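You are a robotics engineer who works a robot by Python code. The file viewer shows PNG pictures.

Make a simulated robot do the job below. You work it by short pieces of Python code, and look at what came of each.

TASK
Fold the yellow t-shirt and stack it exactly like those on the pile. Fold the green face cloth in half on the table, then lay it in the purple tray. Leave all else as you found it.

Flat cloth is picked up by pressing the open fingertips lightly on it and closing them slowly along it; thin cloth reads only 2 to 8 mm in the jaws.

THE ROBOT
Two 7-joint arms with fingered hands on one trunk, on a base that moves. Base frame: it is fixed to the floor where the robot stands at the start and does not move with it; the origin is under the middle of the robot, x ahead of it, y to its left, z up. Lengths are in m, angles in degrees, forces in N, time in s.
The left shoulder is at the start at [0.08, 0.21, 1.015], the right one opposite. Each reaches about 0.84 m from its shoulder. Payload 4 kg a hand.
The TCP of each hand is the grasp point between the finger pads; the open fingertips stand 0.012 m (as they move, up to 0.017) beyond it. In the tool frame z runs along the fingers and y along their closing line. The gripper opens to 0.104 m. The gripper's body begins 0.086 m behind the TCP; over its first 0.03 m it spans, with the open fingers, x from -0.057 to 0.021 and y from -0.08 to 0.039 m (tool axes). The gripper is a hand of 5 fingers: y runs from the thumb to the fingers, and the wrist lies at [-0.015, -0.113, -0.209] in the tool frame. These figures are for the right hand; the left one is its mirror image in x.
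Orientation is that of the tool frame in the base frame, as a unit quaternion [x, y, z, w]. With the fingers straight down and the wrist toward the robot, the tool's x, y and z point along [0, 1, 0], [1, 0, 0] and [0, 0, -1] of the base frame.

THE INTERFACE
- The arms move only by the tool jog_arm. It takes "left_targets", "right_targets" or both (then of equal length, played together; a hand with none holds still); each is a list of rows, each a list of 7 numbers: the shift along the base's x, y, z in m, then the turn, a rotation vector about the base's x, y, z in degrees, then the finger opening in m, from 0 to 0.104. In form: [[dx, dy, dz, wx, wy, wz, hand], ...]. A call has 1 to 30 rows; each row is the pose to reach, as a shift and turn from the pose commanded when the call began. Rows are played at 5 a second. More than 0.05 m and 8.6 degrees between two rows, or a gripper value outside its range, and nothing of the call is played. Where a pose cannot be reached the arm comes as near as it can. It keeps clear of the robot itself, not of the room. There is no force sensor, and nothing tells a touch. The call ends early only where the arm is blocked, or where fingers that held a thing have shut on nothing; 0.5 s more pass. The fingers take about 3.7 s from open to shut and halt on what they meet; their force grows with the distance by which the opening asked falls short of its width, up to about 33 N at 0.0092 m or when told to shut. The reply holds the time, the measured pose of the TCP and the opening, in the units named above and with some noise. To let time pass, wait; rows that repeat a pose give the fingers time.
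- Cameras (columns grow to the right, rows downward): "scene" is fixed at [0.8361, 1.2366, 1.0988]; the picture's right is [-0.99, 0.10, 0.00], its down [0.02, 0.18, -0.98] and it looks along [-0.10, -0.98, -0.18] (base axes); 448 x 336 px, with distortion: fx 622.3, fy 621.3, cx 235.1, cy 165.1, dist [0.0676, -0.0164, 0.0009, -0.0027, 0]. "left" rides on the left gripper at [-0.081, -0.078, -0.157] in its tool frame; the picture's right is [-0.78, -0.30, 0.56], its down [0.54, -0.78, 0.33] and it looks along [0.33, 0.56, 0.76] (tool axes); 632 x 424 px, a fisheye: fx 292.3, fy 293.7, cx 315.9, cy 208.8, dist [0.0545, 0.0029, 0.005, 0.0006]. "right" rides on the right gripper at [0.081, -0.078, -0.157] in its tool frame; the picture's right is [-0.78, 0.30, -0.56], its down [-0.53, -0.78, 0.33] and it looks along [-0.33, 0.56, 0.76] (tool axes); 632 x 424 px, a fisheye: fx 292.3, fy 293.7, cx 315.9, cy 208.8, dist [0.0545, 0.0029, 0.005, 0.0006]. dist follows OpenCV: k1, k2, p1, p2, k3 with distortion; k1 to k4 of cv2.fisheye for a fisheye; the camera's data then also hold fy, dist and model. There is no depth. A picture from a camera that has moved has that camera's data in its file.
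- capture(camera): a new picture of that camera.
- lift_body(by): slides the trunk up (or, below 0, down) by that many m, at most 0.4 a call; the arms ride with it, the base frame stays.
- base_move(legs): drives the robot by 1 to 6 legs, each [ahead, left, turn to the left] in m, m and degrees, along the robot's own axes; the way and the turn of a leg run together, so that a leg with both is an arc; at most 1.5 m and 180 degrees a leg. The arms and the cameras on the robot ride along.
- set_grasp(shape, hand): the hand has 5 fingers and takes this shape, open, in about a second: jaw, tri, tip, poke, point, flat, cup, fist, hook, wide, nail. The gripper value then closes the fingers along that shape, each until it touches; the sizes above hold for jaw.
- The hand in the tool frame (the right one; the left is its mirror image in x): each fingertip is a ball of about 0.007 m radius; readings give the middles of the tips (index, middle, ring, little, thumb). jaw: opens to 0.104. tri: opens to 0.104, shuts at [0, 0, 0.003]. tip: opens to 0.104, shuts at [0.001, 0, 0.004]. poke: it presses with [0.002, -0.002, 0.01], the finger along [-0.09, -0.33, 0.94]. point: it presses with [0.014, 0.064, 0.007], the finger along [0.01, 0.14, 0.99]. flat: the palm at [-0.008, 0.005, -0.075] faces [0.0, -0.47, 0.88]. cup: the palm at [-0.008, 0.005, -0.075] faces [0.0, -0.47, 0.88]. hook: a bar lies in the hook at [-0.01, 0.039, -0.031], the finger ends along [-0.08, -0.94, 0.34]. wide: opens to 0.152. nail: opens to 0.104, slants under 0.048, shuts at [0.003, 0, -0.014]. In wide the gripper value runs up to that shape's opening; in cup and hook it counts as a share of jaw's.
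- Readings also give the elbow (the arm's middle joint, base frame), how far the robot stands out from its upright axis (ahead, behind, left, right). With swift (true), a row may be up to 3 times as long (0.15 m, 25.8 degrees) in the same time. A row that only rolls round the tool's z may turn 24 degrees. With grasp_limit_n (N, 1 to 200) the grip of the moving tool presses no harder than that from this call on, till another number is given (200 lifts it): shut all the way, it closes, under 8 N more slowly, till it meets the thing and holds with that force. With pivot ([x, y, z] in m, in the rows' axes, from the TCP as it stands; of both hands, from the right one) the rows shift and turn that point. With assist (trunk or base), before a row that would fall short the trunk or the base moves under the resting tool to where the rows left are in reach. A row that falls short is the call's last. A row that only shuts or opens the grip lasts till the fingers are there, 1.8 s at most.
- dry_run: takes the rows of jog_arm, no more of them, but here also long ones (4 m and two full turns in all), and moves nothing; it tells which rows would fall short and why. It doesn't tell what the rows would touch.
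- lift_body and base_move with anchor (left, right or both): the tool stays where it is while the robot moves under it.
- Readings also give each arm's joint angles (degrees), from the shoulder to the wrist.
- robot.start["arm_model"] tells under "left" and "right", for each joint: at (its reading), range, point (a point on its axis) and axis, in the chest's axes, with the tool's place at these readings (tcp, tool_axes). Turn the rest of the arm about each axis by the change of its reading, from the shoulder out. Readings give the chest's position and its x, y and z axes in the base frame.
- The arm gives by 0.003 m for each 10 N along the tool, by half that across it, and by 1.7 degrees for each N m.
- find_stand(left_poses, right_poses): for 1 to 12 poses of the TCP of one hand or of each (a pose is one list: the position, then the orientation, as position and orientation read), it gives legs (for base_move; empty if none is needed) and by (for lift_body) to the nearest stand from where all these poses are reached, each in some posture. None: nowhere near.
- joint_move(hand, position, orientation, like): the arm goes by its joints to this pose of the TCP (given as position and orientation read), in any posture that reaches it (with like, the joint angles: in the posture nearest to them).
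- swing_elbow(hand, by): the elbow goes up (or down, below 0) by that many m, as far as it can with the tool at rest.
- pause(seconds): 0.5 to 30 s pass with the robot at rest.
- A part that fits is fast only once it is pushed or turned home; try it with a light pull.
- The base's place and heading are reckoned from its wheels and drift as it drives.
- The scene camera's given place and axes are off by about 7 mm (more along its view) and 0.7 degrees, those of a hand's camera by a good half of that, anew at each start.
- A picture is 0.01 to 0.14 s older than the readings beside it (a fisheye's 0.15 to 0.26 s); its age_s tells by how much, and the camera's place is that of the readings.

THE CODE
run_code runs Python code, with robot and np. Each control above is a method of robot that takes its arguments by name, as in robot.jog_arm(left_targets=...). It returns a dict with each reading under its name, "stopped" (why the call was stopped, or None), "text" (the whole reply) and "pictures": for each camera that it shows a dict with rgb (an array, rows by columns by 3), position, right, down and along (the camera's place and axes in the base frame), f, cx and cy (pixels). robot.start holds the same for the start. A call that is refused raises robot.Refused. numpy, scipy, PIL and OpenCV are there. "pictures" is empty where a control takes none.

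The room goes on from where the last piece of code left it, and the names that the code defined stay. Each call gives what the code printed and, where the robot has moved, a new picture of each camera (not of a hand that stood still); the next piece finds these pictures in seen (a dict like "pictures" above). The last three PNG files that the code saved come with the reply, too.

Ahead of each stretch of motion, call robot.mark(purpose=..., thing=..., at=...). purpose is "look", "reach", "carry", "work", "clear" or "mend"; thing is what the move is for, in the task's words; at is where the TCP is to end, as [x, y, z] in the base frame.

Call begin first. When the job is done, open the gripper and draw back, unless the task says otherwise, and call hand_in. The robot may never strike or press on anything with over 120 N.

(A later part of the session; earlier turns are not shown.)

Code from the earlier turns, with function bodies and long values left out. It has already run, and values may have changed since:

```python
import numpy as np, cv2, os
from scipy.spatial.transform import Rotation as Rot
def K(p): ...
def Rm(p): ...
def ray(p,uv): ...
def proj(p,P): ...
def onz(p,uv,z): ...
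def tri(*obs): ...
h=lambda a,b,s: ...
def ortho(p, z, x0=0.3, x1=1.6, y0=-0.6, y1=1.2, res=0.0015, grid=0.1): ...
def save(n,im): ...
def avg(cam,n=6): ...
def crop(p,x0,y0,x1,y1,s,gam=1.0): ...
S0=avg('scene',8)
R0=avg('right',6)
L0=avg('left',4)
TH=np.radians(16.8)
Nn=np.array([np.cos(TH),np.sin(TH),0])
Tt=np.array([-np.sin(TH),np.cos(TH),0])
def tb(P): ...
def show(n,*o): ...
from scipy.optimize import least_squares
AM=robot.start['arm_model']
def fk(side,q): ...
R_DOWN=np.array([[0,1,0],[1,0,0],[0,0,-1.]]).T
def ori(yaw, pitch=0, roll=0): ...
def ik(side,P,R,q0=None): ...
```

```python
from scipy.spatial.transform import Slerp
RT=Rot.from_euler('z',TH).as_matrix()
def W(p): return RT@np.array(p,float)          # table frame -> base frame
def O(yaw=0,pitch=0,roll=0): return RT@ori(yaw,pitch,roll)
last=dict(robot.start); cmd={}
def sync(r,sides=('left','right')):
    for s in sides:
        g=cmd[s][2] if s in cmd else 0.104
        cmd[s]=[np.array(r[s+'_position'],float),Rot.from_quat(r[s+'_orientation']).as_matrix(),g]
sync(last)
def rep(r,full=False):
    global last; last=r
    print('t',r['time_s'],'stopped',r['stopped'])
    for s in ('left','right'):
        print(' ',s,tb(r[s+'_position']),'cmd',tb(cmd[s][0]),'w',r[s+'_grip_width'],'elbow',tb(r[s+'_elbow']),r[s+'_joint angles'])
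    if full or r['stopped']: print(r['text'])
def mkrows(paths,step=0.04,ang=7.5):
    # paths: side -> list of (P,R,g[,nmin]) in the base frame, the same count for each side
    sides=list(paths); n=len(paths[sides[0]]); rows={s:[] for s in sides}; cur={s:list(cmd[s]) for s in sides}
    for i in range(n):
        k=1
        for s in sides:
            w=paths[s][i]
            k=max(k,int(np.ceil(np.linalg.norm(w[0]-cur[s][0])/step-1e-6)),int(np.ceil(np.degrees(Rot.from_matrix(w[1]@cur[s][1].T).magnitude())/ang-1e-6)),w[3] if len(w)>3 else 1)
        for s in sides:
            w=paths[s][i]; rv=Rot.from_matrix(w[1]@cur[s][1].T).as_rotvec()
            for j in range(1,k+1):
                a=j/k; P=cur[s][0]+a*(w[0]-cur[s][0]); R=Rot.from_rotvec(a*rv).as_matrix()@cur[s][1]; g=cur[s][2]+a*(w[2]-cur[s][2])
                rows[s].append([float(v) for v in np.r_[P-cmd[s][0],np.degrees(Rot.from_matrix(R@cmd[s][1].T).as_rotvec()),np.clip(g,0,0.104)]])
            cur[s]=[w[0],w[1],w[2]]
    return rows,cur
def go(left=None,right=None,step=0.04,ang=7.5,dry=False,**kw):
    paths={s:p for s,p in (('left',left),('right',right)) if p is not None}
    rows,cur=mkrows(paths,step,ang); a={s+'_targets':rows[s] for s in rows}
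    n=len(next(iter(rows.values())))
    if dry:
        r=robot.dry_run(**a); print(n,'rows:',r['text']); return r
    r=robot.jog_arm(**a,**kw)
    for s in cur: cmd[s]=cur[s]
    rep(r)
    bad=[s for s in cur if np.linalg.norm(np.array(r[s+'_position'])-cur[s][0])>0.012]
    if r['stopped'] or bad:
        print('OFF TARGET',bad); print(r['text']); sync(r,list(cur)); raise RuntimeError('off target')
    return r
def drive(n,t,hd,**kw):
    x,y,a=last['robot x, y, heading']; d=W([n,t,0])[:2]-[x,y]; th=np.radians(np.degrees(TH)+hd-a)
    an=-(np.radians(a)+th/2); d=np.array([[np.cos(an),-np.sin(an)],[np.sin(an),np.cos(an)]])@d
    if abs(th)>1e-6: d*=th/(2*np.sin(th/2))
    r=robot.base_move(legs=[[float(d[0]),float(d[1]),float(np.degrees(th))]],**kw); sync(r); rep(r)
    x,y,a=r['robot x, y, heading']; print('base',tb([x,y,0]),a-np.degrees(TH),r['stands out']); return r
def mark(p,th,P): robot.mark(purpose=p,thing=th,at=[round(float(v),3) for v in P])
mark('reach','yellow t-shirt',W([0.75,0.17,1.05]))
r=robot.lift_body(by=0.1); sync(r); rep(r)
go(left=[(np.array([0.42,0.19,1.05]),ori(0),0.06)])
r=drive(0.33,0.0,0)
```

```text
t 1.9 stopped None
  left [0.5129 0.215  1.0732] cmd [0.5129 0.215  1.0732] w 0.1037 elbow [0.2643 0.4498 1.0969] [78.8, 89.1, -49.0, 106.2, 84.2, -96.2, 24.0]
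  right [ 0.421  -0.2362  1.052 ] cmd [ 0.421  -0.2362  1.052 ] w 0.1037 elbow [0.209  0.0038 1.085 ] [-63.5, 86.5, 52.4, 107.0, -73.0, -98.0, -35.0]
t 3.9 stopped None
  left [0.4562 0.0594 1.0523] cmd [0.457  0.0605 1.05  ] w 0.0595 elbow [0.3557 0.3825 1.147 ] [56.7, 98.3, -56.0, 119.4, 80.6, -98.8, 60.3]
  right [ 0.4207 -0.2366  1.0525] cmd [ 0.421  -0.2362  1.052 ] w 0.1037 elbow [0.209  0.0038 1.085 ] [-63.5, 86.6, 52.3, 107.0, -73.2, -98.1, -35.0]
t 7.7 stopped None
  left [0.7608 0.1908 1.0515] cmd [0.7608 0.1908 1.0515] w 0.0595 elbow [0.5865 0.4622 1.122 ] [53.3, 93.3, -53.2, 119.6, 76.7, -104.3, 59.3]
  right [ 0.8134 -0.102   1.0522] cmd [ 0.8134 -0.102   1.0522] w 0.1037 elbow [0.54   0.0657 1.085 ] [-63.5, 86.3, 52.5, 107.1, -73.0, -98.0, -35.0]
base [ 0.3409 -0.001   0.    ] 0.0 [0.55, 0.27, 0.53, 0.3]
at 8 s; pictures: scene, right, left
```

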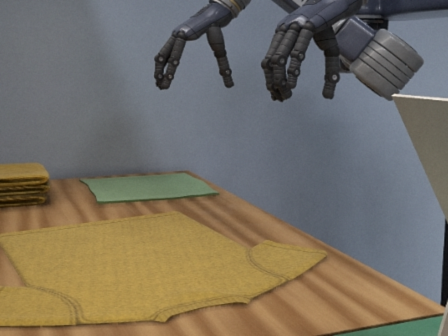

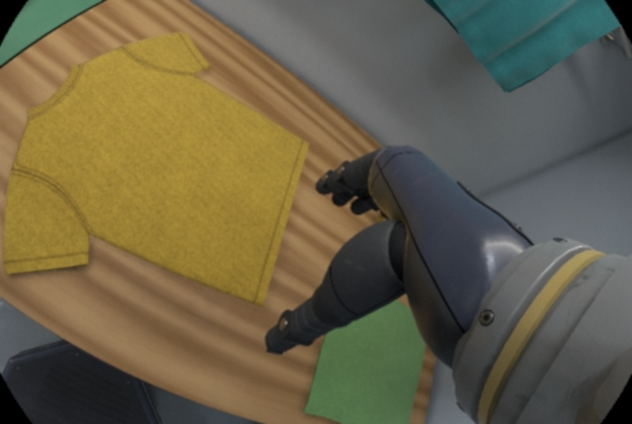

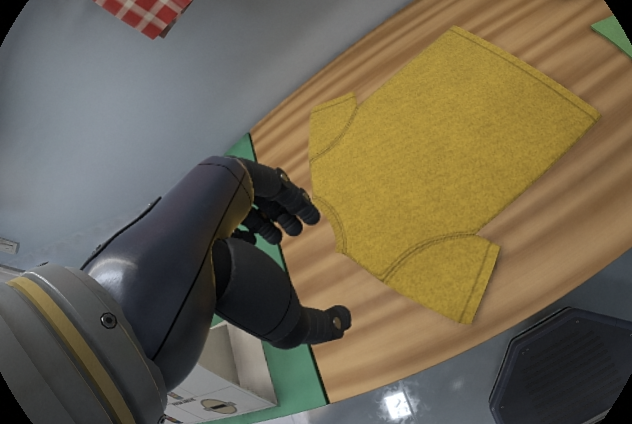

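```python
def orthoT(p,z,n0=0.6,n1=1.36,t0=-0.65,t1=0.45,res=0.001,grid=0.05,gam=1.0):
    ns=np.arange(n1,n0,-res); ts=np.arange(t1,t0,-res)
    X,Y=np.meshgrid(ns,ts,indexing='ij')
    uv=proj(p,np.stack([X.ravel(),Y.ravel(),np.full(X.size,z)],1)@RT.T).astype(np.float32)
    im=cv2.remap(p['rgb'],uv[:,0].reshape(X.shape),uv[:,1].reshape(X.shape),cv2.INTER_CUBIC,borderValue=0)
    im=np.ascontiguousarray((255*(im/255.)**gam).astype(np.uint8))
    if grid:
        ov=im.copy(); gn=np.arange(np.ceil(n0/grid)*grid,n1,grid); gt=np.arange(np.ceil(t0/grid)*grid,t1,grid)
        for x in gn: r=int(round((n1-x)/res)); cv2.line(ov,(0,r),(im.shape[1],r),(255,255,255),1)
        for y in gt: c=int(round((t1-y)/res)); cv2.line(ov,(c,0),(c,im.shape[0]),(255,255,255),1)
        im=cv2.addWeighted(im,0.8,ov,0.2,0)
        for x in gn: cv2.putText(im,f'{x:.2f}',(2,int(round((n1-x)/res))-2),0,0.38,(0,255,255),1)
        for y in gt: cv2.putText(im,f'{y:.2f}',(int(round((t1-y)/res))+2,12),0,0.38,(0,255,255),1)
    return im
L1=avg('left',4); R1=avg('right',4)
save('a',orthoT(L1,0.803)); save('b',orthoT(R1,0.803))
for nm,a,b in [('hem near',(601,115),(263,304)),('hem far',(454,25),(310,142)),('sl near a',(502,246),(89,265)),('sl near b',(471,324),(6,275)),('sl far a',(355,91),(210,68)),('sl far b',(310,108),(186,31)),('armpit near',(477,232),(90,234))]:
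    show(nm,(L1,a),(R1,b))
```

```text
hem near [0.8442 0.0763 0.8104] [0.0034, 0.0034] table frame [ 0.8303 -0.171   0.8104]
hem far [1.1278 0.2075 0.8217] [0.0015, 0.0015] table frame [ 1.1396 -0.1274  0.8217]
sl near a [0.7117 0.2787 0.8031] [0.0017, 0.0017] table frame [0.7619 0.0611 0.8031]
sl near b [0.6222 0.339  0.8022] [0.0012, 0.0012] table frame [0.6937 0.1447 0.8022]
sl far a [1.0714 0.4393 0.8152] [0.0025, 0.0025] table frame [1.1526 0.1109 0.8152]
sl far b [1.1069 0.5589 0.7984] [0.0035, 0.0035] table frame [1.2211 0.2151 0.7984]
armpit near [0.7371 0.3063 0.8111] [0.0018, 0.0018] table frame [0.7942 0.0802 0.8111]
at 8 s; pictures: a.png, b.png
```

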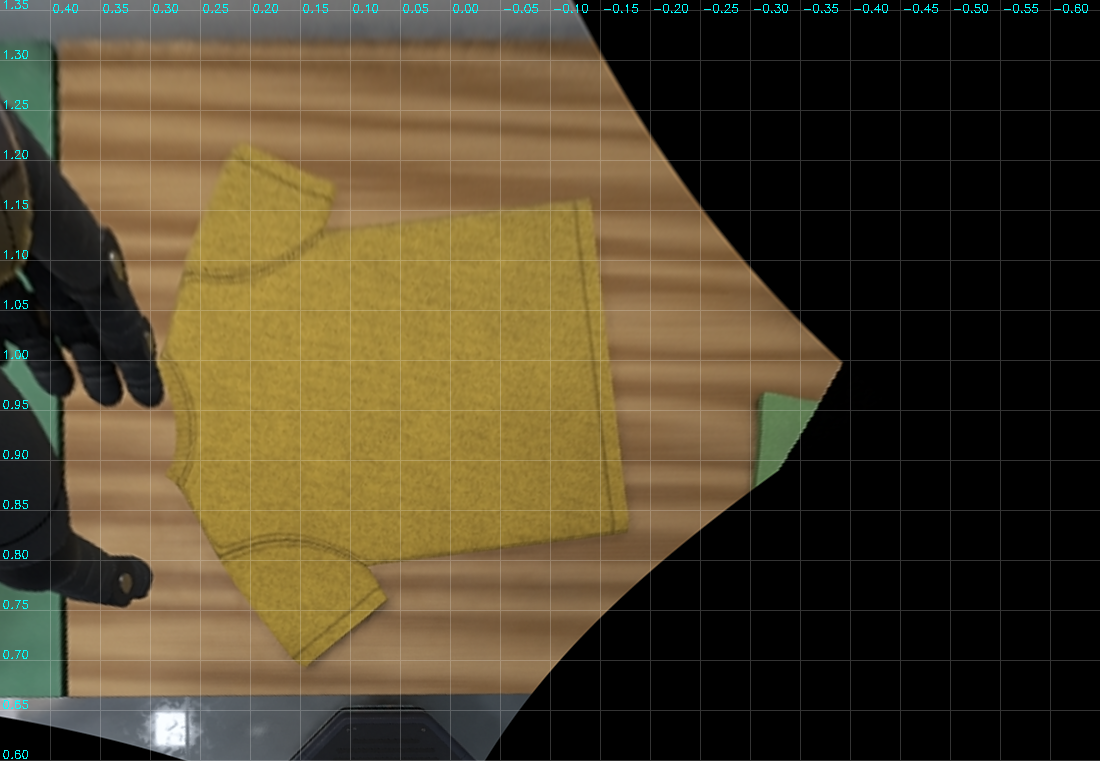

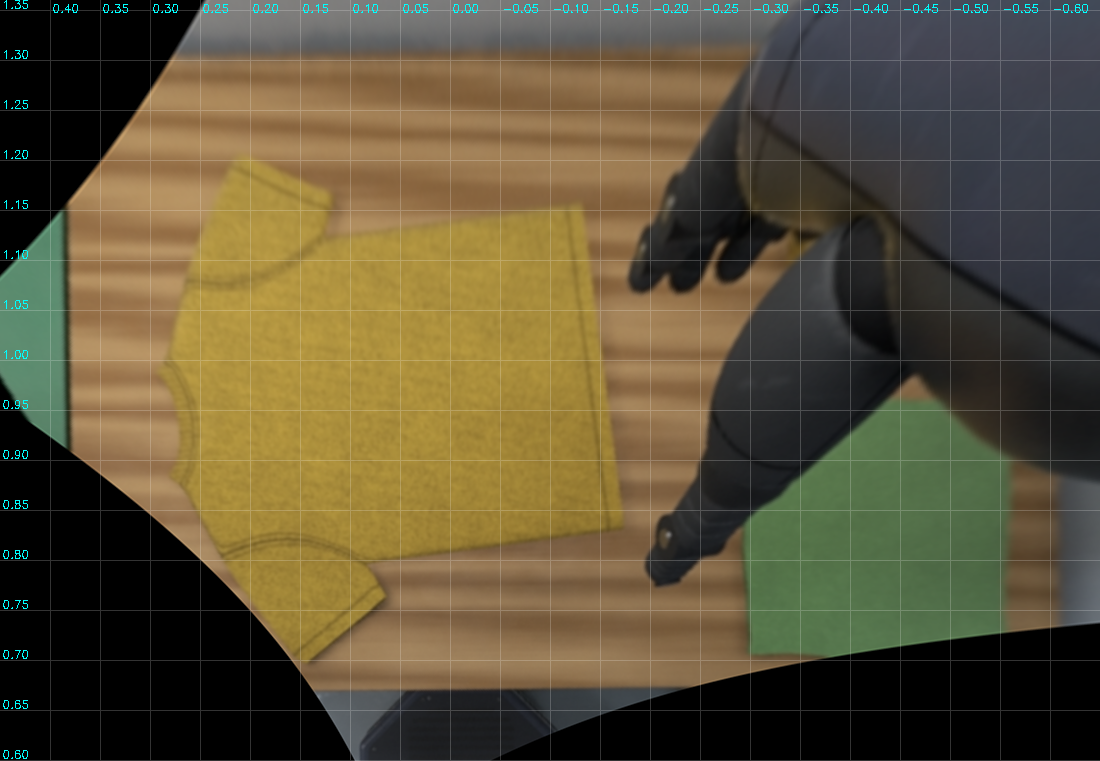

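```python
def camat(side,P,R):
    p=dict(L1 if side=='left' else R1); R0_=Rot.from_quat(last[side+'_orientation']).as_matrix()
    loc=CAMLOC[side]; p['position']=P+R@loc[0]; A=loc[1]@R.T; p['right'],p['down'],p['along']=A; return p
CAMLOC={}
for s,p in (('left',L1),('right',R1)):
    R_=Rot.from_quat(last[s+'_orientation']).as_matrix(); CAMLOC[s]=(R_.T@(p['position']-last[s+'_position']),Rm(p)@R_)
print(CAMLOC)
box=np.array([W([n,t,z]) for z in (0.8,0.86) for n in (1.035,1.27) for t in (-0.33,-0.51)])
for P,o in [([0.93,-0.38,0.98],(-35,10)),([0.95,-0.36,0.95],(-45,10)),([0.97,-0.33,0.95],(-55,10))]:
    c=camat('right',W(P),O(*o)); print(P,o,tb(c['position']),proj(c,box).round().tolist())
    go(right=[(W(P),O(*o),0.06)],dry=True)
```

```text
{'left': (array([-0.0818, -0.0778, -0.1575]), array([[-0.7759, -0.2934,  0.5585],
       [ 0.5333, -0.7779,  0.3324],
       [ 0.337 ,  0.5558,  0.76  ]])), 'right': (array([ 0.0819, -0.0772, -0.1568]), array([[-0.7765,  0.2957, -0.5563],
       [-0.5349, -0.7758,  0.3343],
       [-0.3328,  0.5573,  0.7607]]))}
[0.93, -0.38, 0.98] (-35, 10) [ 0.8924 -0.2537  1.1211] [[164.0, 231.0], [288.0, 230.0], [160.0, 91.0], [257.0, 113.0], [176.0, 206.0], [312.0, 211.0], [171.0, 61.0], [274.0, 90.0]]
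8 rows: every row is in reach
right fingertips at the last pose, as now bent (base frame): [[1.056, -0.109, 0.988], [1.051, -0.125, 0.987], [1.045, -0.141, 0.991], [1.036, -0.154, 1.009], [0.944, -0.079, 0.968]]
[0.95, -0.36, 0.95] (-45, 10) [ 0.9349 -0.229   1.0911] [[177.0, 242.0], [300.0, 218.0], [141.0, 85.0], [246.0, 96.0], [192.0, 217.0], [326.0, 197.0], [152.0, 50.0], [264.0, 70.0]]
8 rows: every row is in reach
right fingertips at the last pose, as now bent (base frame): [[1.066, -0.094, 0.958], [1.059, -0.109, 0.957], [1.05, -0.124, 0.961], [1.038, -0.135, 0.979], [0.961, -0.044, 0.938]]
[0.97, -0.33, 0.95] (-55, 10) [ 0.9779 -0.1984  1.0911] [[199.0, 257.0], [305.0, 210.0], [127.0, 96.0], [233.0, 92.0], [218.0, 235.0], [331.0, 190.0], [136.0, 60.0], [250.0, 65.0]]
8 rows: every row is in reach
right fingertips at the last pose, as now bent (base frame): [[1.072, -0.068, 0.958], [1.062, -0.082, 0.957], [1.051, -0.095, 0.961], [1.038, -0.104, 0.979], [0.977, -0.002, 0.938]]
at 8 s; pictures: scene
```

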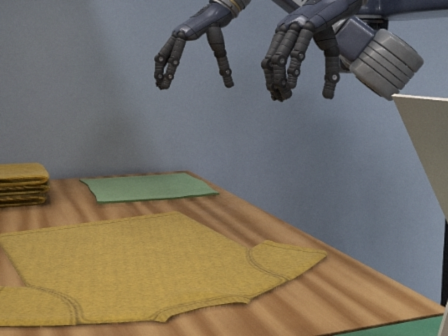

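```python
P=W([0.97,-0.34,0.945]); mark('look','the pile',P)
go(right=[(P,O(-50,10),0.06)])
R2=avg('right',6)
save('a',crop(R2,100,20,380,290,4,0.8)); save('b',orthoT(R2,0.858,0.95,1.36,-0.65,-0.2,0.0005))
```

```text
t 10.3 stopped None
  left [0.7602 0.1903 1.052 ] cmd [0.7608 0.1908 1.0515] w 0.0595 elbow [0.5865 0.4622 1.122 ] [53.4, 93.4, -53.0, 119.7, 76.9, -104.5, 59.3]
  right [ 0.9689 -0.3409  0.945 ] cmd [ 0.97  -0.34   0.945] w 0.06 elbow [ 0.6562 -0.0477  1.018 ] [-30.7, 72.6, 63.6, 78.8, -74.8, -64.6, 11.2]
at 10 s; pictures: scene, right, a.png, b.png
```

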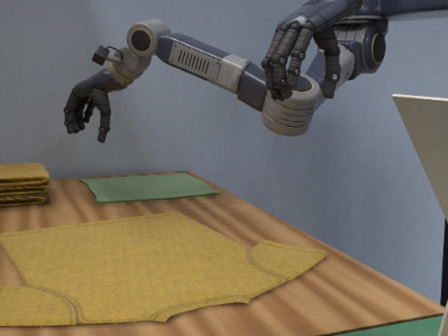

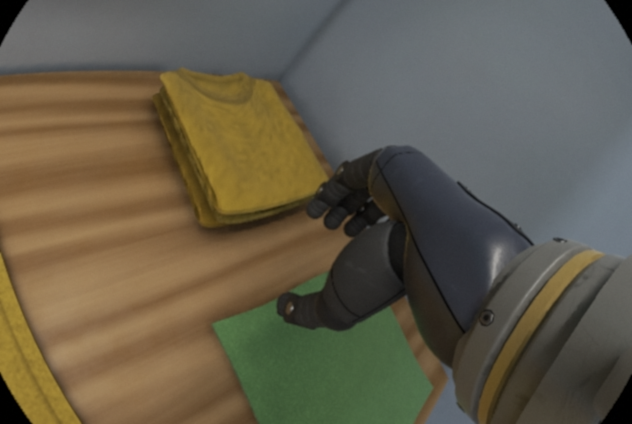

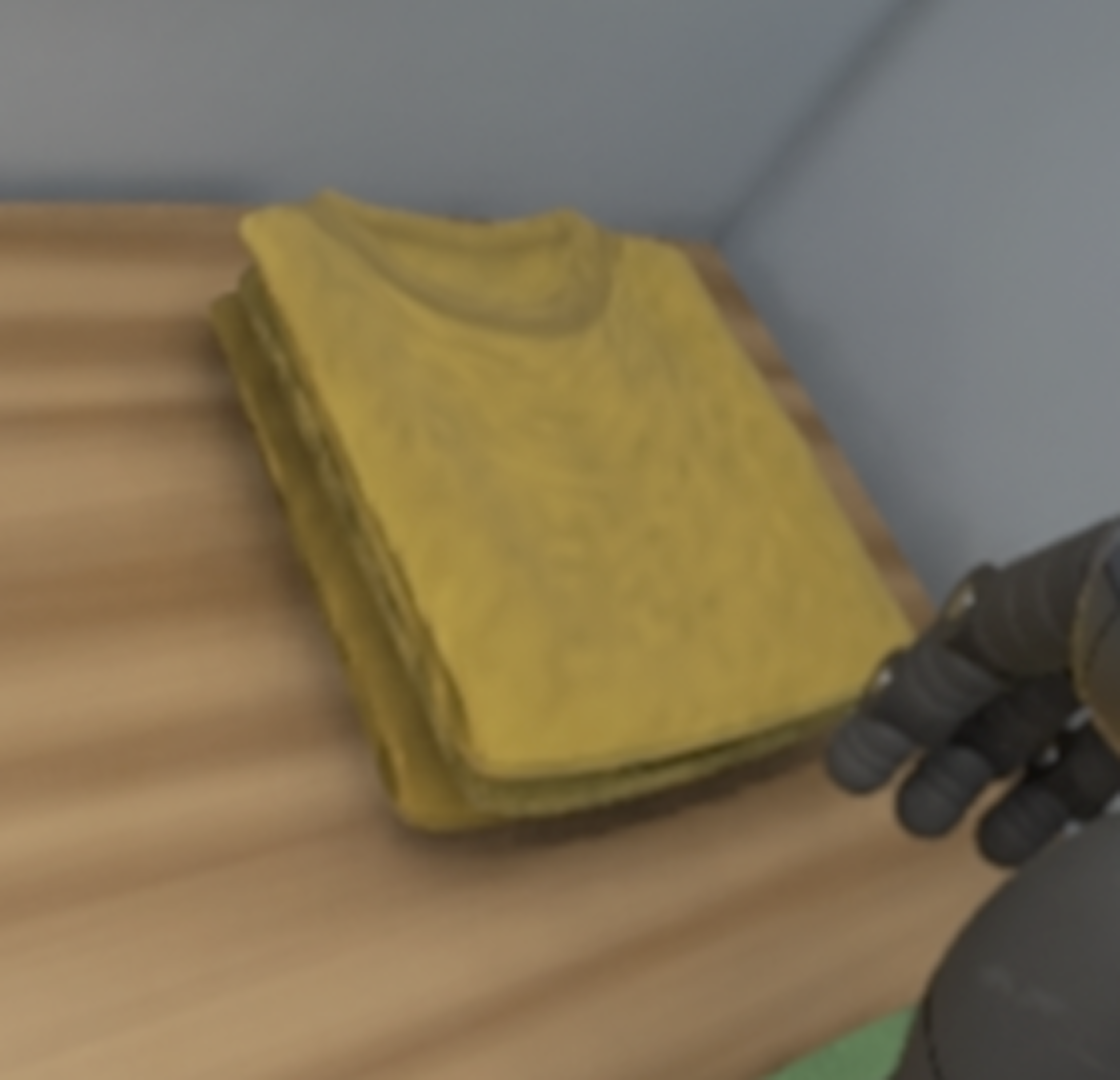

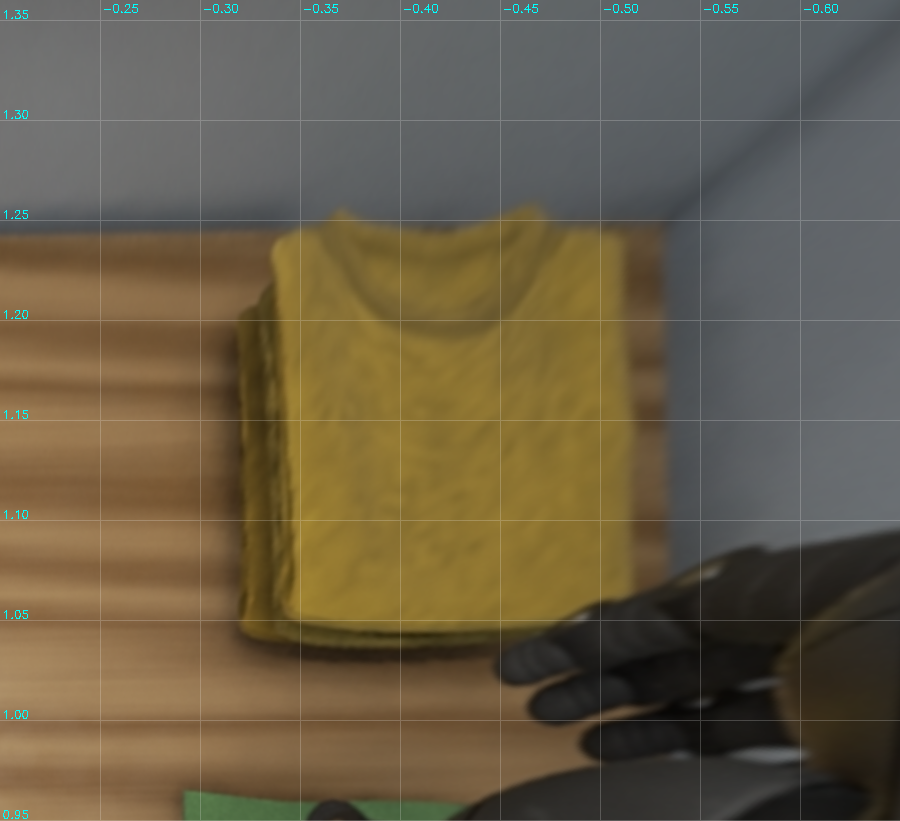

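```python
SA=np.radians(7.0); SO=np.array([0.994,-0.156])
def SH(u,v,z): return W([SO[0]+u*np.cos(SA)-v*np.sin(SA),SO[1]+u*np.sin(SA)+v*np.cos(SA),z])
def chest(r=None):
    r=r or last; return np.array(r['chest position']),np.array(r['chest axes']).T
def ikw(side,P,R,q0=None):
    c,A=chest(); return ik(side,A.T@(P-c),A.T@R,q0)
def fkw(side,q):
    c,A=chest(); p,r,pts=fk(side,q); return c+A@p,A@r,pts@A.T+c
print(tb(fkw('right',last['right_joint angles'])[0]))
Pg=SH(-0.14,0.03,0.92); Rg=O(7)
qa=np.array(last['right_joint angles'])
qb,e=ikw('right',Pg,Rg,[55,90,-55,100,80,-90,40]); print(qb,e)
for a in np.linspace(0,1,11):
    p,r,pts=fkw('right',qa+a*(qb-qa)); print(round(a,1),tb(p),'elbow',tb(pts[3]),'wrist',tb(pts[5]))
print(robot.dry_run.__doc__, robot.joint_move.__doc__)
```

```text
[ 0.967  -0.3423  0.946 ]
[ 45.8184  77.9753 -77.9625 108.02    52.8344 -81.7895  51.2237] 0.002066765258611416
0.0 [ 0.967  -0.3423  0.946 ] elbow [ 0.6572 -0.0485  1.0176] wrist [ 0.86   -0.2386  1.1322]
0.1 [ 0.9921 -0.3705  1.0476] elbow [ 0.6773 -0.0837  1.0163] wrist [ 0.8398 -0.2621  1.1957]
0.2 [ 1.0011 -0.3769  1.1483] elbow [ 0.6927 -0.1223  1.0157] wrist [ 0.8134 -0.2692  1.2487]
0.3 [ 0.9986 -0.3571  1.2352] elbow [ 0.7028 -0.1632  1.0161] wrist [ 0.7866 -0.2613  1.2877]
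0.4 [ 0.9912 -0.3131  1.295 ] elbow [ 0.7071 -0.2057  1.0176] wrist [ 0.764  -0.2421  1.3105]
0.5 [ 0.9843 -0.2534  1.3168] elbow [ 0.7053 -0.2485  1.0202] wrist [ 0.7486 -0.2168  1.316 ]
0.6 [ 0.9796 -0.1916  1.2954] elbow [ 0.6975 -0.2907  1.024 ] wrist [ 0.7413 -0.1912  1.3043]
0.7 [ 0.9732 -0.1423  1.2325] elbow [ 0.6838 -0.3311  1.029 ] wrist [ 0.7406 -0.1706  1.2768]
0.8 [ 0.9563 -0.1167  1.1377] elbow [ 0.6648 -0.3687  1.0349] wrist [ 0.7433 -0.1594  1.2361]
0.9 [ 0.9183 -0.1187  1.0271] elbow [ 0.6411 -0.4026  1.0416] wrist [ 0.7449 -0.1598  1.1855]
1.0 [ 0.8514 -0.1433  0.92  ] elbow [ 0.6134 -0.4322  1.0489] wrist [ 0.7407 -0.1719  1.1293]
None None
at 10 s; pictures: none, as the robot has not moved
```

```python
Pg=SH(-0.14,0.03,0.94)
mark('reach','yellow t-shirt',Pg)
try:
    r=robot.joint_move(hand='right',position=[float(v) for v in Pg],orientation=[float(v) for v in Rot.from_matrix(Rg).as_quat()],like=[float(v) for v in qb])
    sync(r,['right']); rep(r,True)
except robot.Refused as e: print('refused',e)
```

```text
t 15.0 stopped None
  left [0.7602 0.1897 1.0521] cmd [0.7608 0.1908 1.0515] w 0.0595 elbow [0.5857 0.4625 1.122 ] [53.4, 93.3, -53.2, 119.7, 76.7, -104.4, 59.3]
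  right [ 0.8517 -0.1436  0.9397] cmd [ 0.8517 -0.1436  0.9397] w 0.0606 elbow [ 0.6162 -0.4294  1.054 ] [45.2, 78.9, -74.2, 108.1, 54.7, -84.9, 50.2]
time_s: 15.0
left_position: [0.6729, 0.4013, 1.0521]
left_orientation: [0.595, 0.804, 0.001, -0.003]
left_grip_width: 0.0595
left_shape: jaw
left_fingertips: [[-0.0055, 0.0375, 0.004], [0.0116, 0.0368, 0.004], [0.0261, 0.0382, 0.0005], [0.0416, 0.0406, -0.0117], [0.0, -0.0381, 0.0034]]
left_joint angles: [53.4, 93.3, -53.2, 119.7, 76.7, -104.4, 59.3]
left_elbow: [0.427, 0.612, 1.122]
right_position: [0.8569, 0.1087, 0.9397]
right_orientation: [0.547, 0.837, 0.0, 0.0]
right_grip_width: 0.0606
right_shape: jaw
right_fingertips: [[0.0052, 0.0371, 0.0049], [-0.0109, 0.0374, 0.0046], [-0.0272, 0.0384, 0.0005], [-0.0419, 0.0401, -0.0115], [-0.0001, -0.0368, 0.0026]]
right_joint angles: [45.2, 78.9, -74.2, 108.1, 54.7, -84.9, 50.2]
right_elbow: [0.714, -0.233, 1.054]
trunk travel left (down, up): [-0.492, 0.348]
robot x, y, heading: [0.3266, 0.0976, 16.8]
stands out: [0.58, 0.27, 0.53, 0.5]
chest position: [0.329, 0.1008, 1.117]
chest axes: [[0.9565, 0.2918, -0.0025], [-0.2918, 0.9565, -0.0002], [0.0024, 0.0009, 1.0]]
at 15 s; pictures: scene, right
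```

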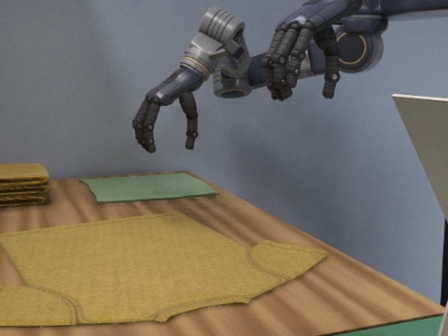

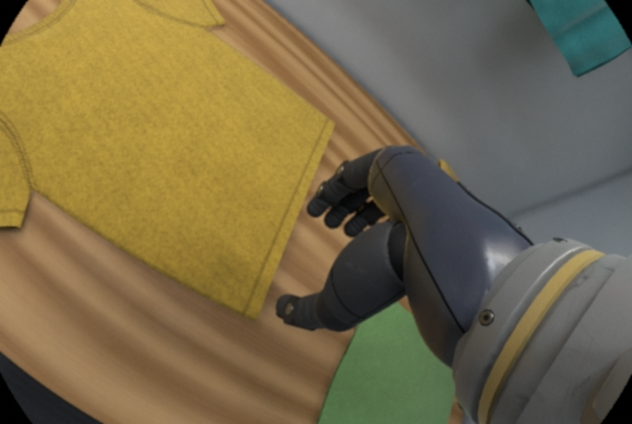

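```python
R3=avg('right',4); VIEWS={'right':[R1,R2,R3],'left':[L1]}
PL=SH(-0.226,0.327,0.85); PR=SH(-0.138,0.024,0.85)
d=go(left=[(PL,O(7),0.035)],right=[(PR,O(7),0.035)],dry=True)
if 'every row is in reach' in d['text']:
    mark('reach','yellow t-shirt',PL)
    go(left=[(PL,O(7),0.035)],right=[(PR,O(7),0.035)])
    L4=avg('left',4); R4=avg('right',4); VIEWS['left'].append(L4); VIEWS['right'].append(R4)
    print(last['left_fingertips'],last['right_fingertips'])
```

```text
6 rows: every row is in reach
left fingertips at the last pose, as now bent (base frame): [[0.693, 0.355, 0.846], [0.686, 0.371, 0.846], [0.681, 0.386, 0.85], [0.676, 0.4, 0.862], [0.622, 0.33, 0.847]]
right fingertips at the last pose, as now bent (base frame): [[0.892, 0.125, 0.846], [0.899, 0.109, 0.846], [0.906, 0.095, 0.85], [0.914, 0.082, 0.862], [0.826, 0.089, 0.847]]
t 17.3 stopped None
  left [0.7294 0.1411 0.8506] cmd [0.7298 0.141  0.85  ] w 0.0336 elbow [0.5995 0.4426 1.045 ] [48.2, 75.4, -100.8, 131.3, 34.7, -92.0, 89.7]
  right [ 0.8536 -0.1485  0.8502] cmd [ 0.8541 -0.149   0.85  ] w 0.0382 elbow [ 0.5896 -0.4308  1.003 ] [49.0, 68.0, -86.2, 107.0, 41.7, -75.0, 50.1]
[[-0.0063, 0.024, 0.0038], [0.011, 0.0244, 0.0042], [0.0269, 0.0258, 0.0003], [0.0416, 0.0274, -0.0125], [0.0001, -0.0253, 0.0024]] [[0.0067, 0.0252, 0.004], [-0.011, 0.0252, 0.0032], [-0.0267, 0.0261, 0.0005], [-0.0423, 0.0264, -0.013], [0.0, -0.0245, 0.0032]]
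at 17 s; pictures: scene, right, left
```

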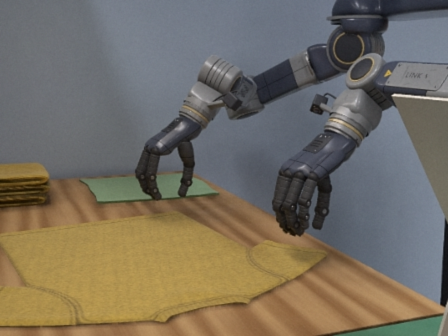

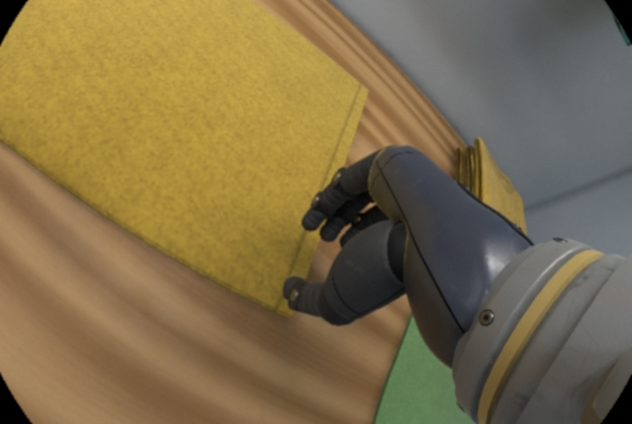

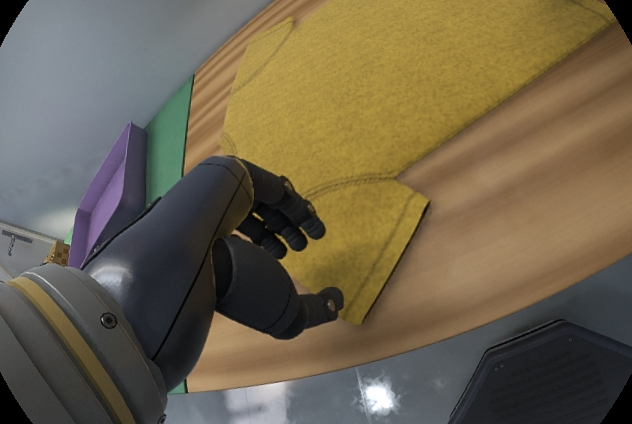

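```python
def patch(p,n,t,z,half,res=0.001):
    a=np.arange(-half,half+1)*res; X,Y=np.meshgrid(n+a,t+a,indexing='ij')
    uv=proj(p,np.stack([X.ravel(),Y.ravel(),np.full(X.size,z)],1)@RT.T).astype(np.float32)
    if uv.min()<3 or uv[:,0].max()>p['rgb'].shape[1]-4 or uv[:,1].max()>p['rgb'].shape[0]-4: return None
    im=cv2.remap(p['rgb'].astype(np.float32),uv[:,0].reshape(X.shape),uv[:,1].reshape(X.shape),cv2.INTER_CUBIC)
    if (im[...,0]-im[...,2]<15).mean()>0.01: return None
    g=np.log(im[...,:2].mean(2)+5); return cv2.GaussianBlur(g,(0,0),1.3)-cv2.GaussianBlur(g,(0,0),5)
allv=[('right',R1),('right',R3),('right',R4),('left',L1),('left',L4)]
obs=[];pts=[]
for u in np.arange(-0.24,0.25,0.03):
  for v in np.arange(0.02,0.43,0.03):
    if abs(u)>0.15 and not(0.27<v<0.35): continue
    n,t,_=tb(SH(u,v,0)); ref=patch(R1,n,t,0.805,20)
    if ref is None: continue
    o=[(0,proj(R1,W([n,t,0.805]))[0])]
    for i,(s,p) in enumerate(allv[1:],1):
        im=patch(p,n,t,0.805,33)
        if im is None: continue
        m=cv2.matchTemplate(im,ref,cv2.TM_CCOEFF_NORMED); a,b=np.unravel_index(m.argmax(),m.shape)
        if m[a,b]<0.6 or min(a,b)==0 or max(a,b)==m.shape[0]-1: continue
        da=0.5*(m[a-1,b]-m[a+1,b])/(m[a-1,b]-2*m[a,b]+m[a+1,b]); db=0.5*(m[a,b-1]-m[a,b+1])/(m[a,b-1]-2*m[a,b]+m[a,b+1])
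        o.append((i,proj(p,W([n+(a+da-13)*.001,t+(b+db-13)*.001,0.805]))[0]))
    if len(o)>1: obs.append(o); pts.append([n,t])
print(len(obs),np.bincount([i for o in obs for i,_ in o]))
def fix(p,c):
    q=dict(p); A=Rm(p); q['position']=p['position']+A.T@c[3:6]; A2=Rot.from_rotvec(c[:3]).as_matrix()@A; q['right'],q['down'],q['along']=A2; return q
byv=[[ (k,uv) for k,o in enumerate(obs) for i,uv in o if i==j] for j in range(len(allv))]
def res_(x,ret=False):
    cs={'right':x[0:6],'left':x[6:12]}; z=x[12]; G=[]
    for j,(s,p) in enumerate(allv):
        q=fix(fix(p,cs[s]),x[13+6*j:19+6*j]); G.append(onz(q,[uv for _,uv in byv[j]],z)[:,:2])
    sm=np.zeros((len(obs),2));cn=np.zeros(len(obs))
    for j in range(len(allv)):
        idx=[k for k,_ in byv[j]]; sm[idx]+=G[j]; cn[idx]+=1
    mean=sm/cn[:,None]
    r=np.concatenate([(G[j]-mean[[k for k,_ in byv[j]]]).ravel() for j in range(len(allv))])
    if ret: return r
    r=r/0.0005; r=np.sign(r)*np.sqrt(2*(np.sqrt(1+r*r)-1))
    return np.r_[r,x[0:3]/0.007,x[3:6]/0.004,x[6:9]/0.007,x[9:12]/0.004,(x[13:].reshape(-1,6)/np.r_[[0.002]*3,[0.0006]*3]).ravel()]
x0=np.zeros(13+6*len(allv)); x0[12]=0.805
s=least_squares(res_,x0,x_scale=0.001); x=s.x
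sd=np.sqrt(np.diag(np.linalg.inv(s.jac.T@s.jac)))
print(x[:13],sd[:13],np.median(abs(res_(x,True)))); CAL={'right':x[0:6],'left':x[6:12]}
print(x[13:].reshape(-1,6))
```

```text
150 [150 110  66 150  81]
[ 0.0068  0.0038 -0.0058  0.0045  0.005  -0.0019  0.0068 -0.0101 -0.0032  0.0016 -0.0031  0.0036  0.804 ] [0.0028 0.0025 0.0039 0.0027 0.0027 0.0028 0.0031 0.0022 0.0037 0.0028 0.0027 0.0028 0.003 ] 6.0926711426934066e-05
[[ 0.      0.0002  0.0002  0.0003  0.0006 -0.0006]
 [ 0.0005  0.0005 -0.0005 -0.0005 -0.0001  0.0004]
 [ 0.     -0.0003 -0.0001  0.0003 -0.0004  0.0001]
 [ 0.0004 -0.0011 -0.0008  0.0003  0.0008  0.    ]
 [ 0.0001  0.0003  0.0005 -0.0003 -0.0008  0.0001]]
at 17 s; pictures: none, as the robot has not moved
```

```python
def tips(side,r=None):
    r=r or last; R=Rot.from_quat(r[side+'_orientation']).as_matrix()
    return np.array(r[side+'_position'])+np.array(r[side+'_fingertips'])@R.T
def overlay(p,side,box,s=8,cal=True,gam=0.55,r=None):
    im=crop(p,*box,s,gam).copy(); q=fix(p,CAL[side]) if cal else p
    for T in tips(side,r):
        uv=proj(q,T)[0]; rad=0.007/np.linalg.norm(T-q['position'])*q['f']
        cv2.circle(im,(int((uv[0]-box[0]+.5)*s),int((uv[1]-box[1]+.5)*s)),int(rad*s),(255,0,0),1)
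        uv=proj(p,T)[0]
        cv2.circle(im,(int((uv[0]-box[0]+.5)*s),int((uv[1]-box[1]+.5)*s)),int(rad*s),(0,255,0),1)
    return im
save('a',overlay(R4,'right',(260,190,380,330))); save('b',overlay(L4,'left',(260,190,380,330)))
```

```text
at 17 s; pictures: a.png, b.png
```

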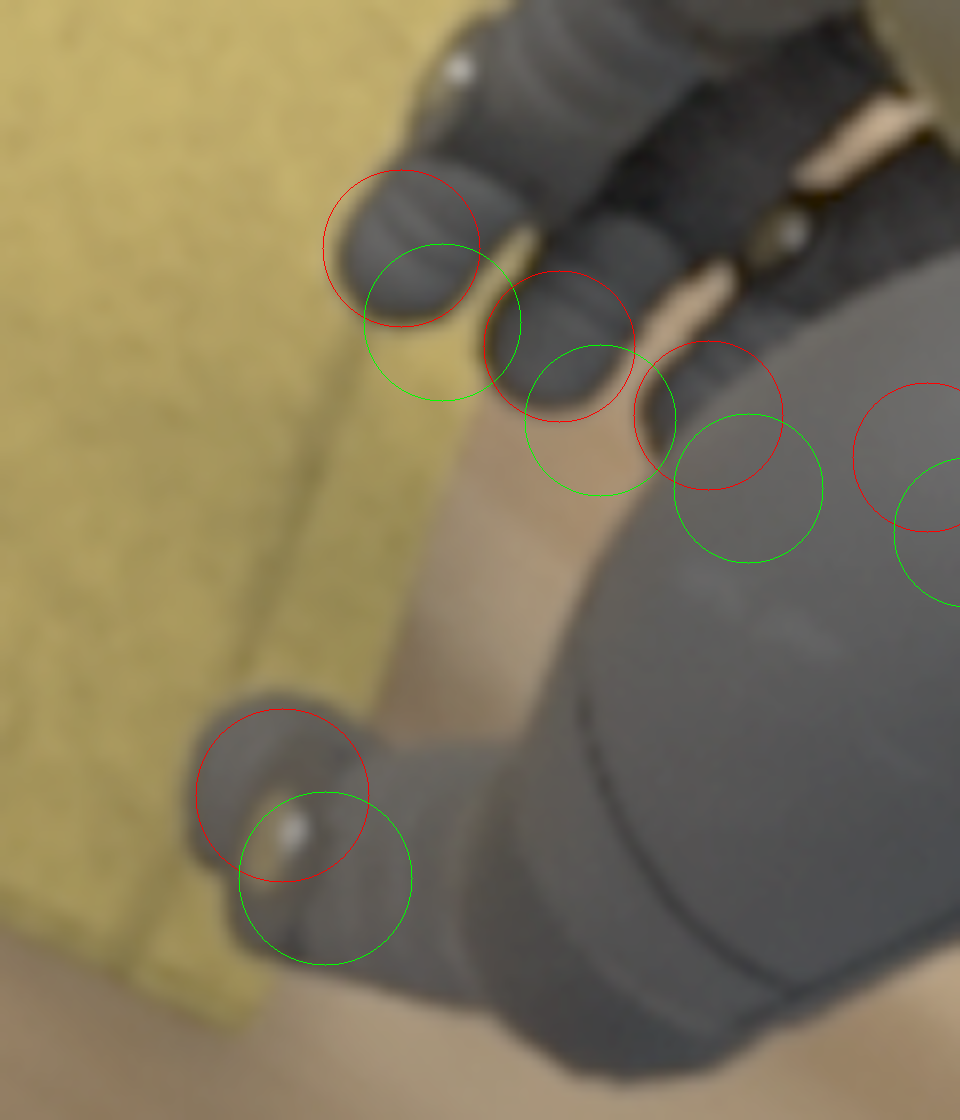

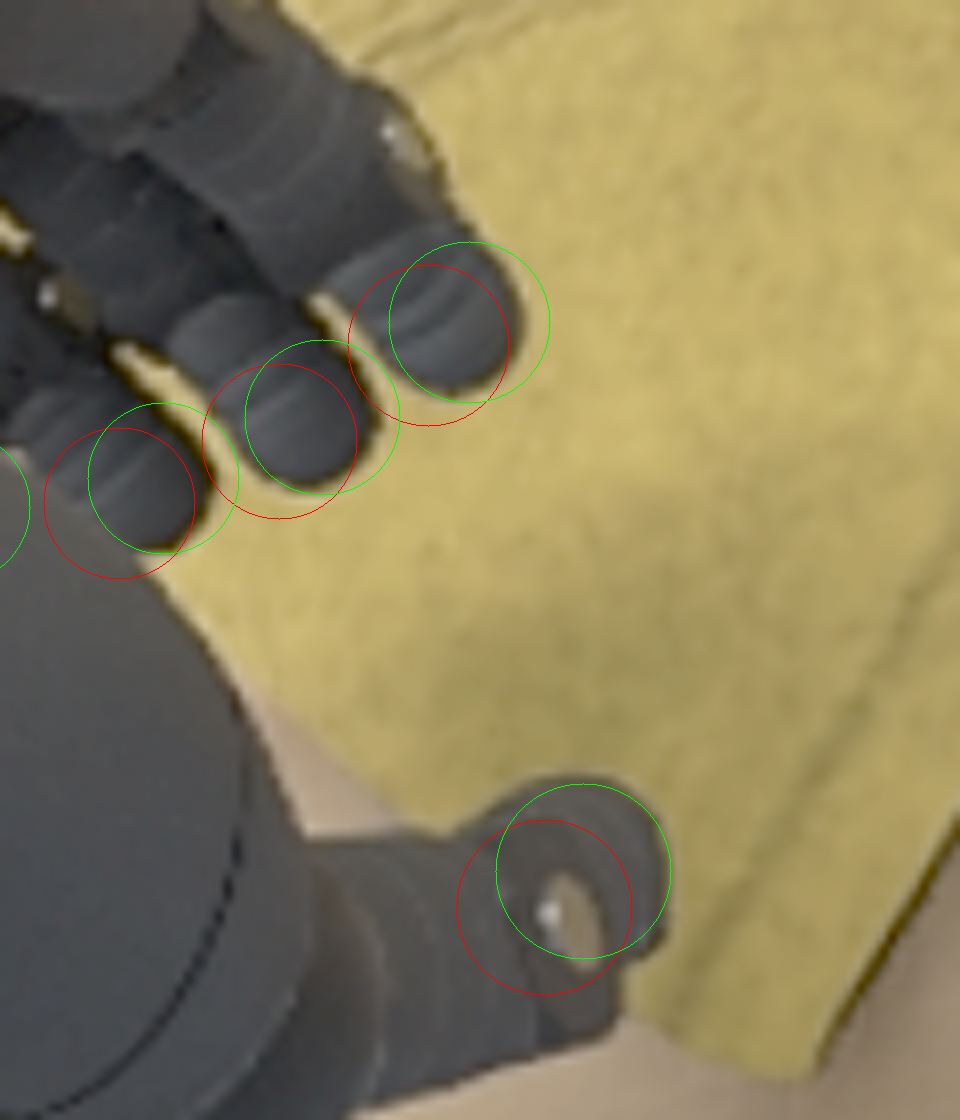

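```python
cp=lambda a,b:np.array([a/8+260-.5,b/8+190-.5])
TIPOBS=[('right',R4,tips('right')[[0,1,4]],np.array([cp(406,252),cp(555,340),cp(272,778)])),('left',L4,tips('left')[[0,1,2,4]],np.array([cp(452,325),cp(306,416),cp(145,482),cp(584,860)]))]
def res2(x):
    cs={'right':x[0:6],'left':x[6:12]}
    return np.r_[res_(x),np.concatenate([(proj(fix(p,cs[s]),T)-uv).ravel()/1.2 for s,p,T,uv in TIPOBS])]
s=least_squares(res2,x,x_scale=0.001); x=s.x
sd=np.sqrt(np.diag(np.linalg.inv(s.jac.T@s.jac))); print(x[:13],sd[:13],s.fun[-14:]); CAL={'right':x[0:6].copy(),'left':x[6:12].copy()}; ZC=x[12]
F=lambda p,s:fix(p,CAL[s])
save('a',orthoT(F(L1,'left'),ZC,0.64,1.26,-0.22,0.34,0.0006))
save('b',orthoT(F(R1,'right'),ZC,0.64,1.26,-0.22,0.34,0.0006))
```

```text
[ 0.0071  0.0039 -0.0051  0.0048  0.0049 -0.0063  0.0072 -0.0105 -0.0032 -0.0009 -0.0014  0.0001  0.807 ] [0.002  0.0021 0.0024 0.0006 0.0005 0.0011 0.0022 0.002  0.0024 0.0006 0.0006 0.0012 0.0016] [-0.712  -0.5474 -0.0712  0.3216  1.0729  0.2428  0.3643 -0.3577  0.2232  0.0562  0.4651 -0.4137 -1.2232  1.1119]
at 17 s; pictures: a.png, b.png
```

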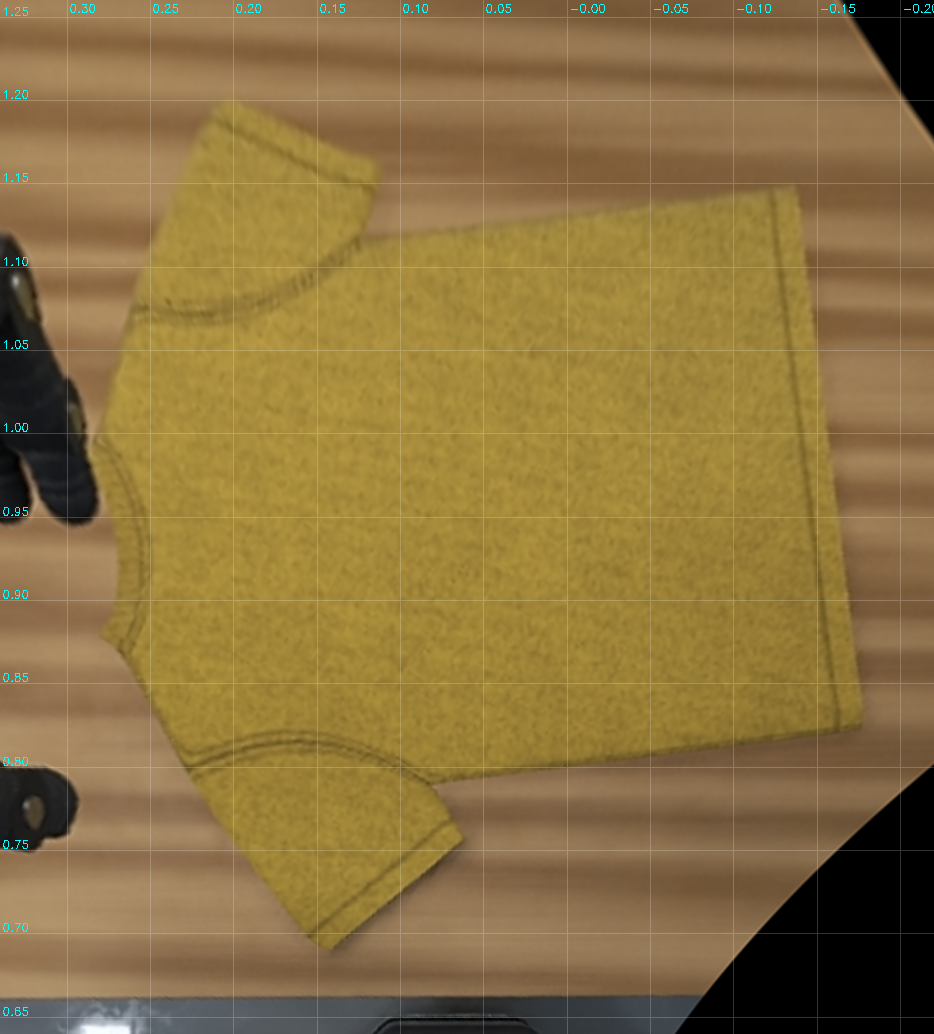

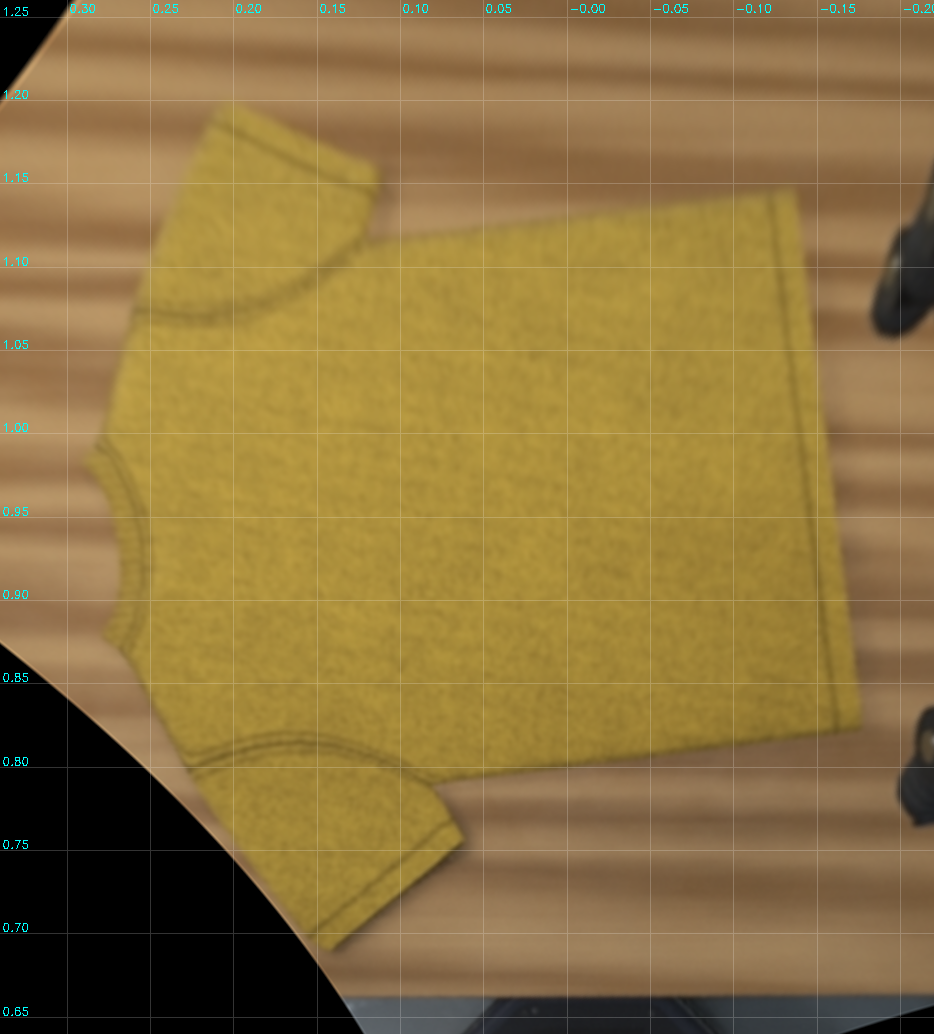

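```python
SA=np.radians(6.9); SO=np.array([0.9855,-0.1575])
save('a',crop(R4,440,125,540,245,9,0.7))
save('b',orthoT(F(R2,'right'),0.860,0.98,1.32,-0.60,-0.26,0.0004))
save('c',orthoT(F(R4,'right'),0.860,0.98,1.32,-0.60,-0.26,0.0004))
```

```text
at 17 s; pictures: a.png, b.png, c.png
```

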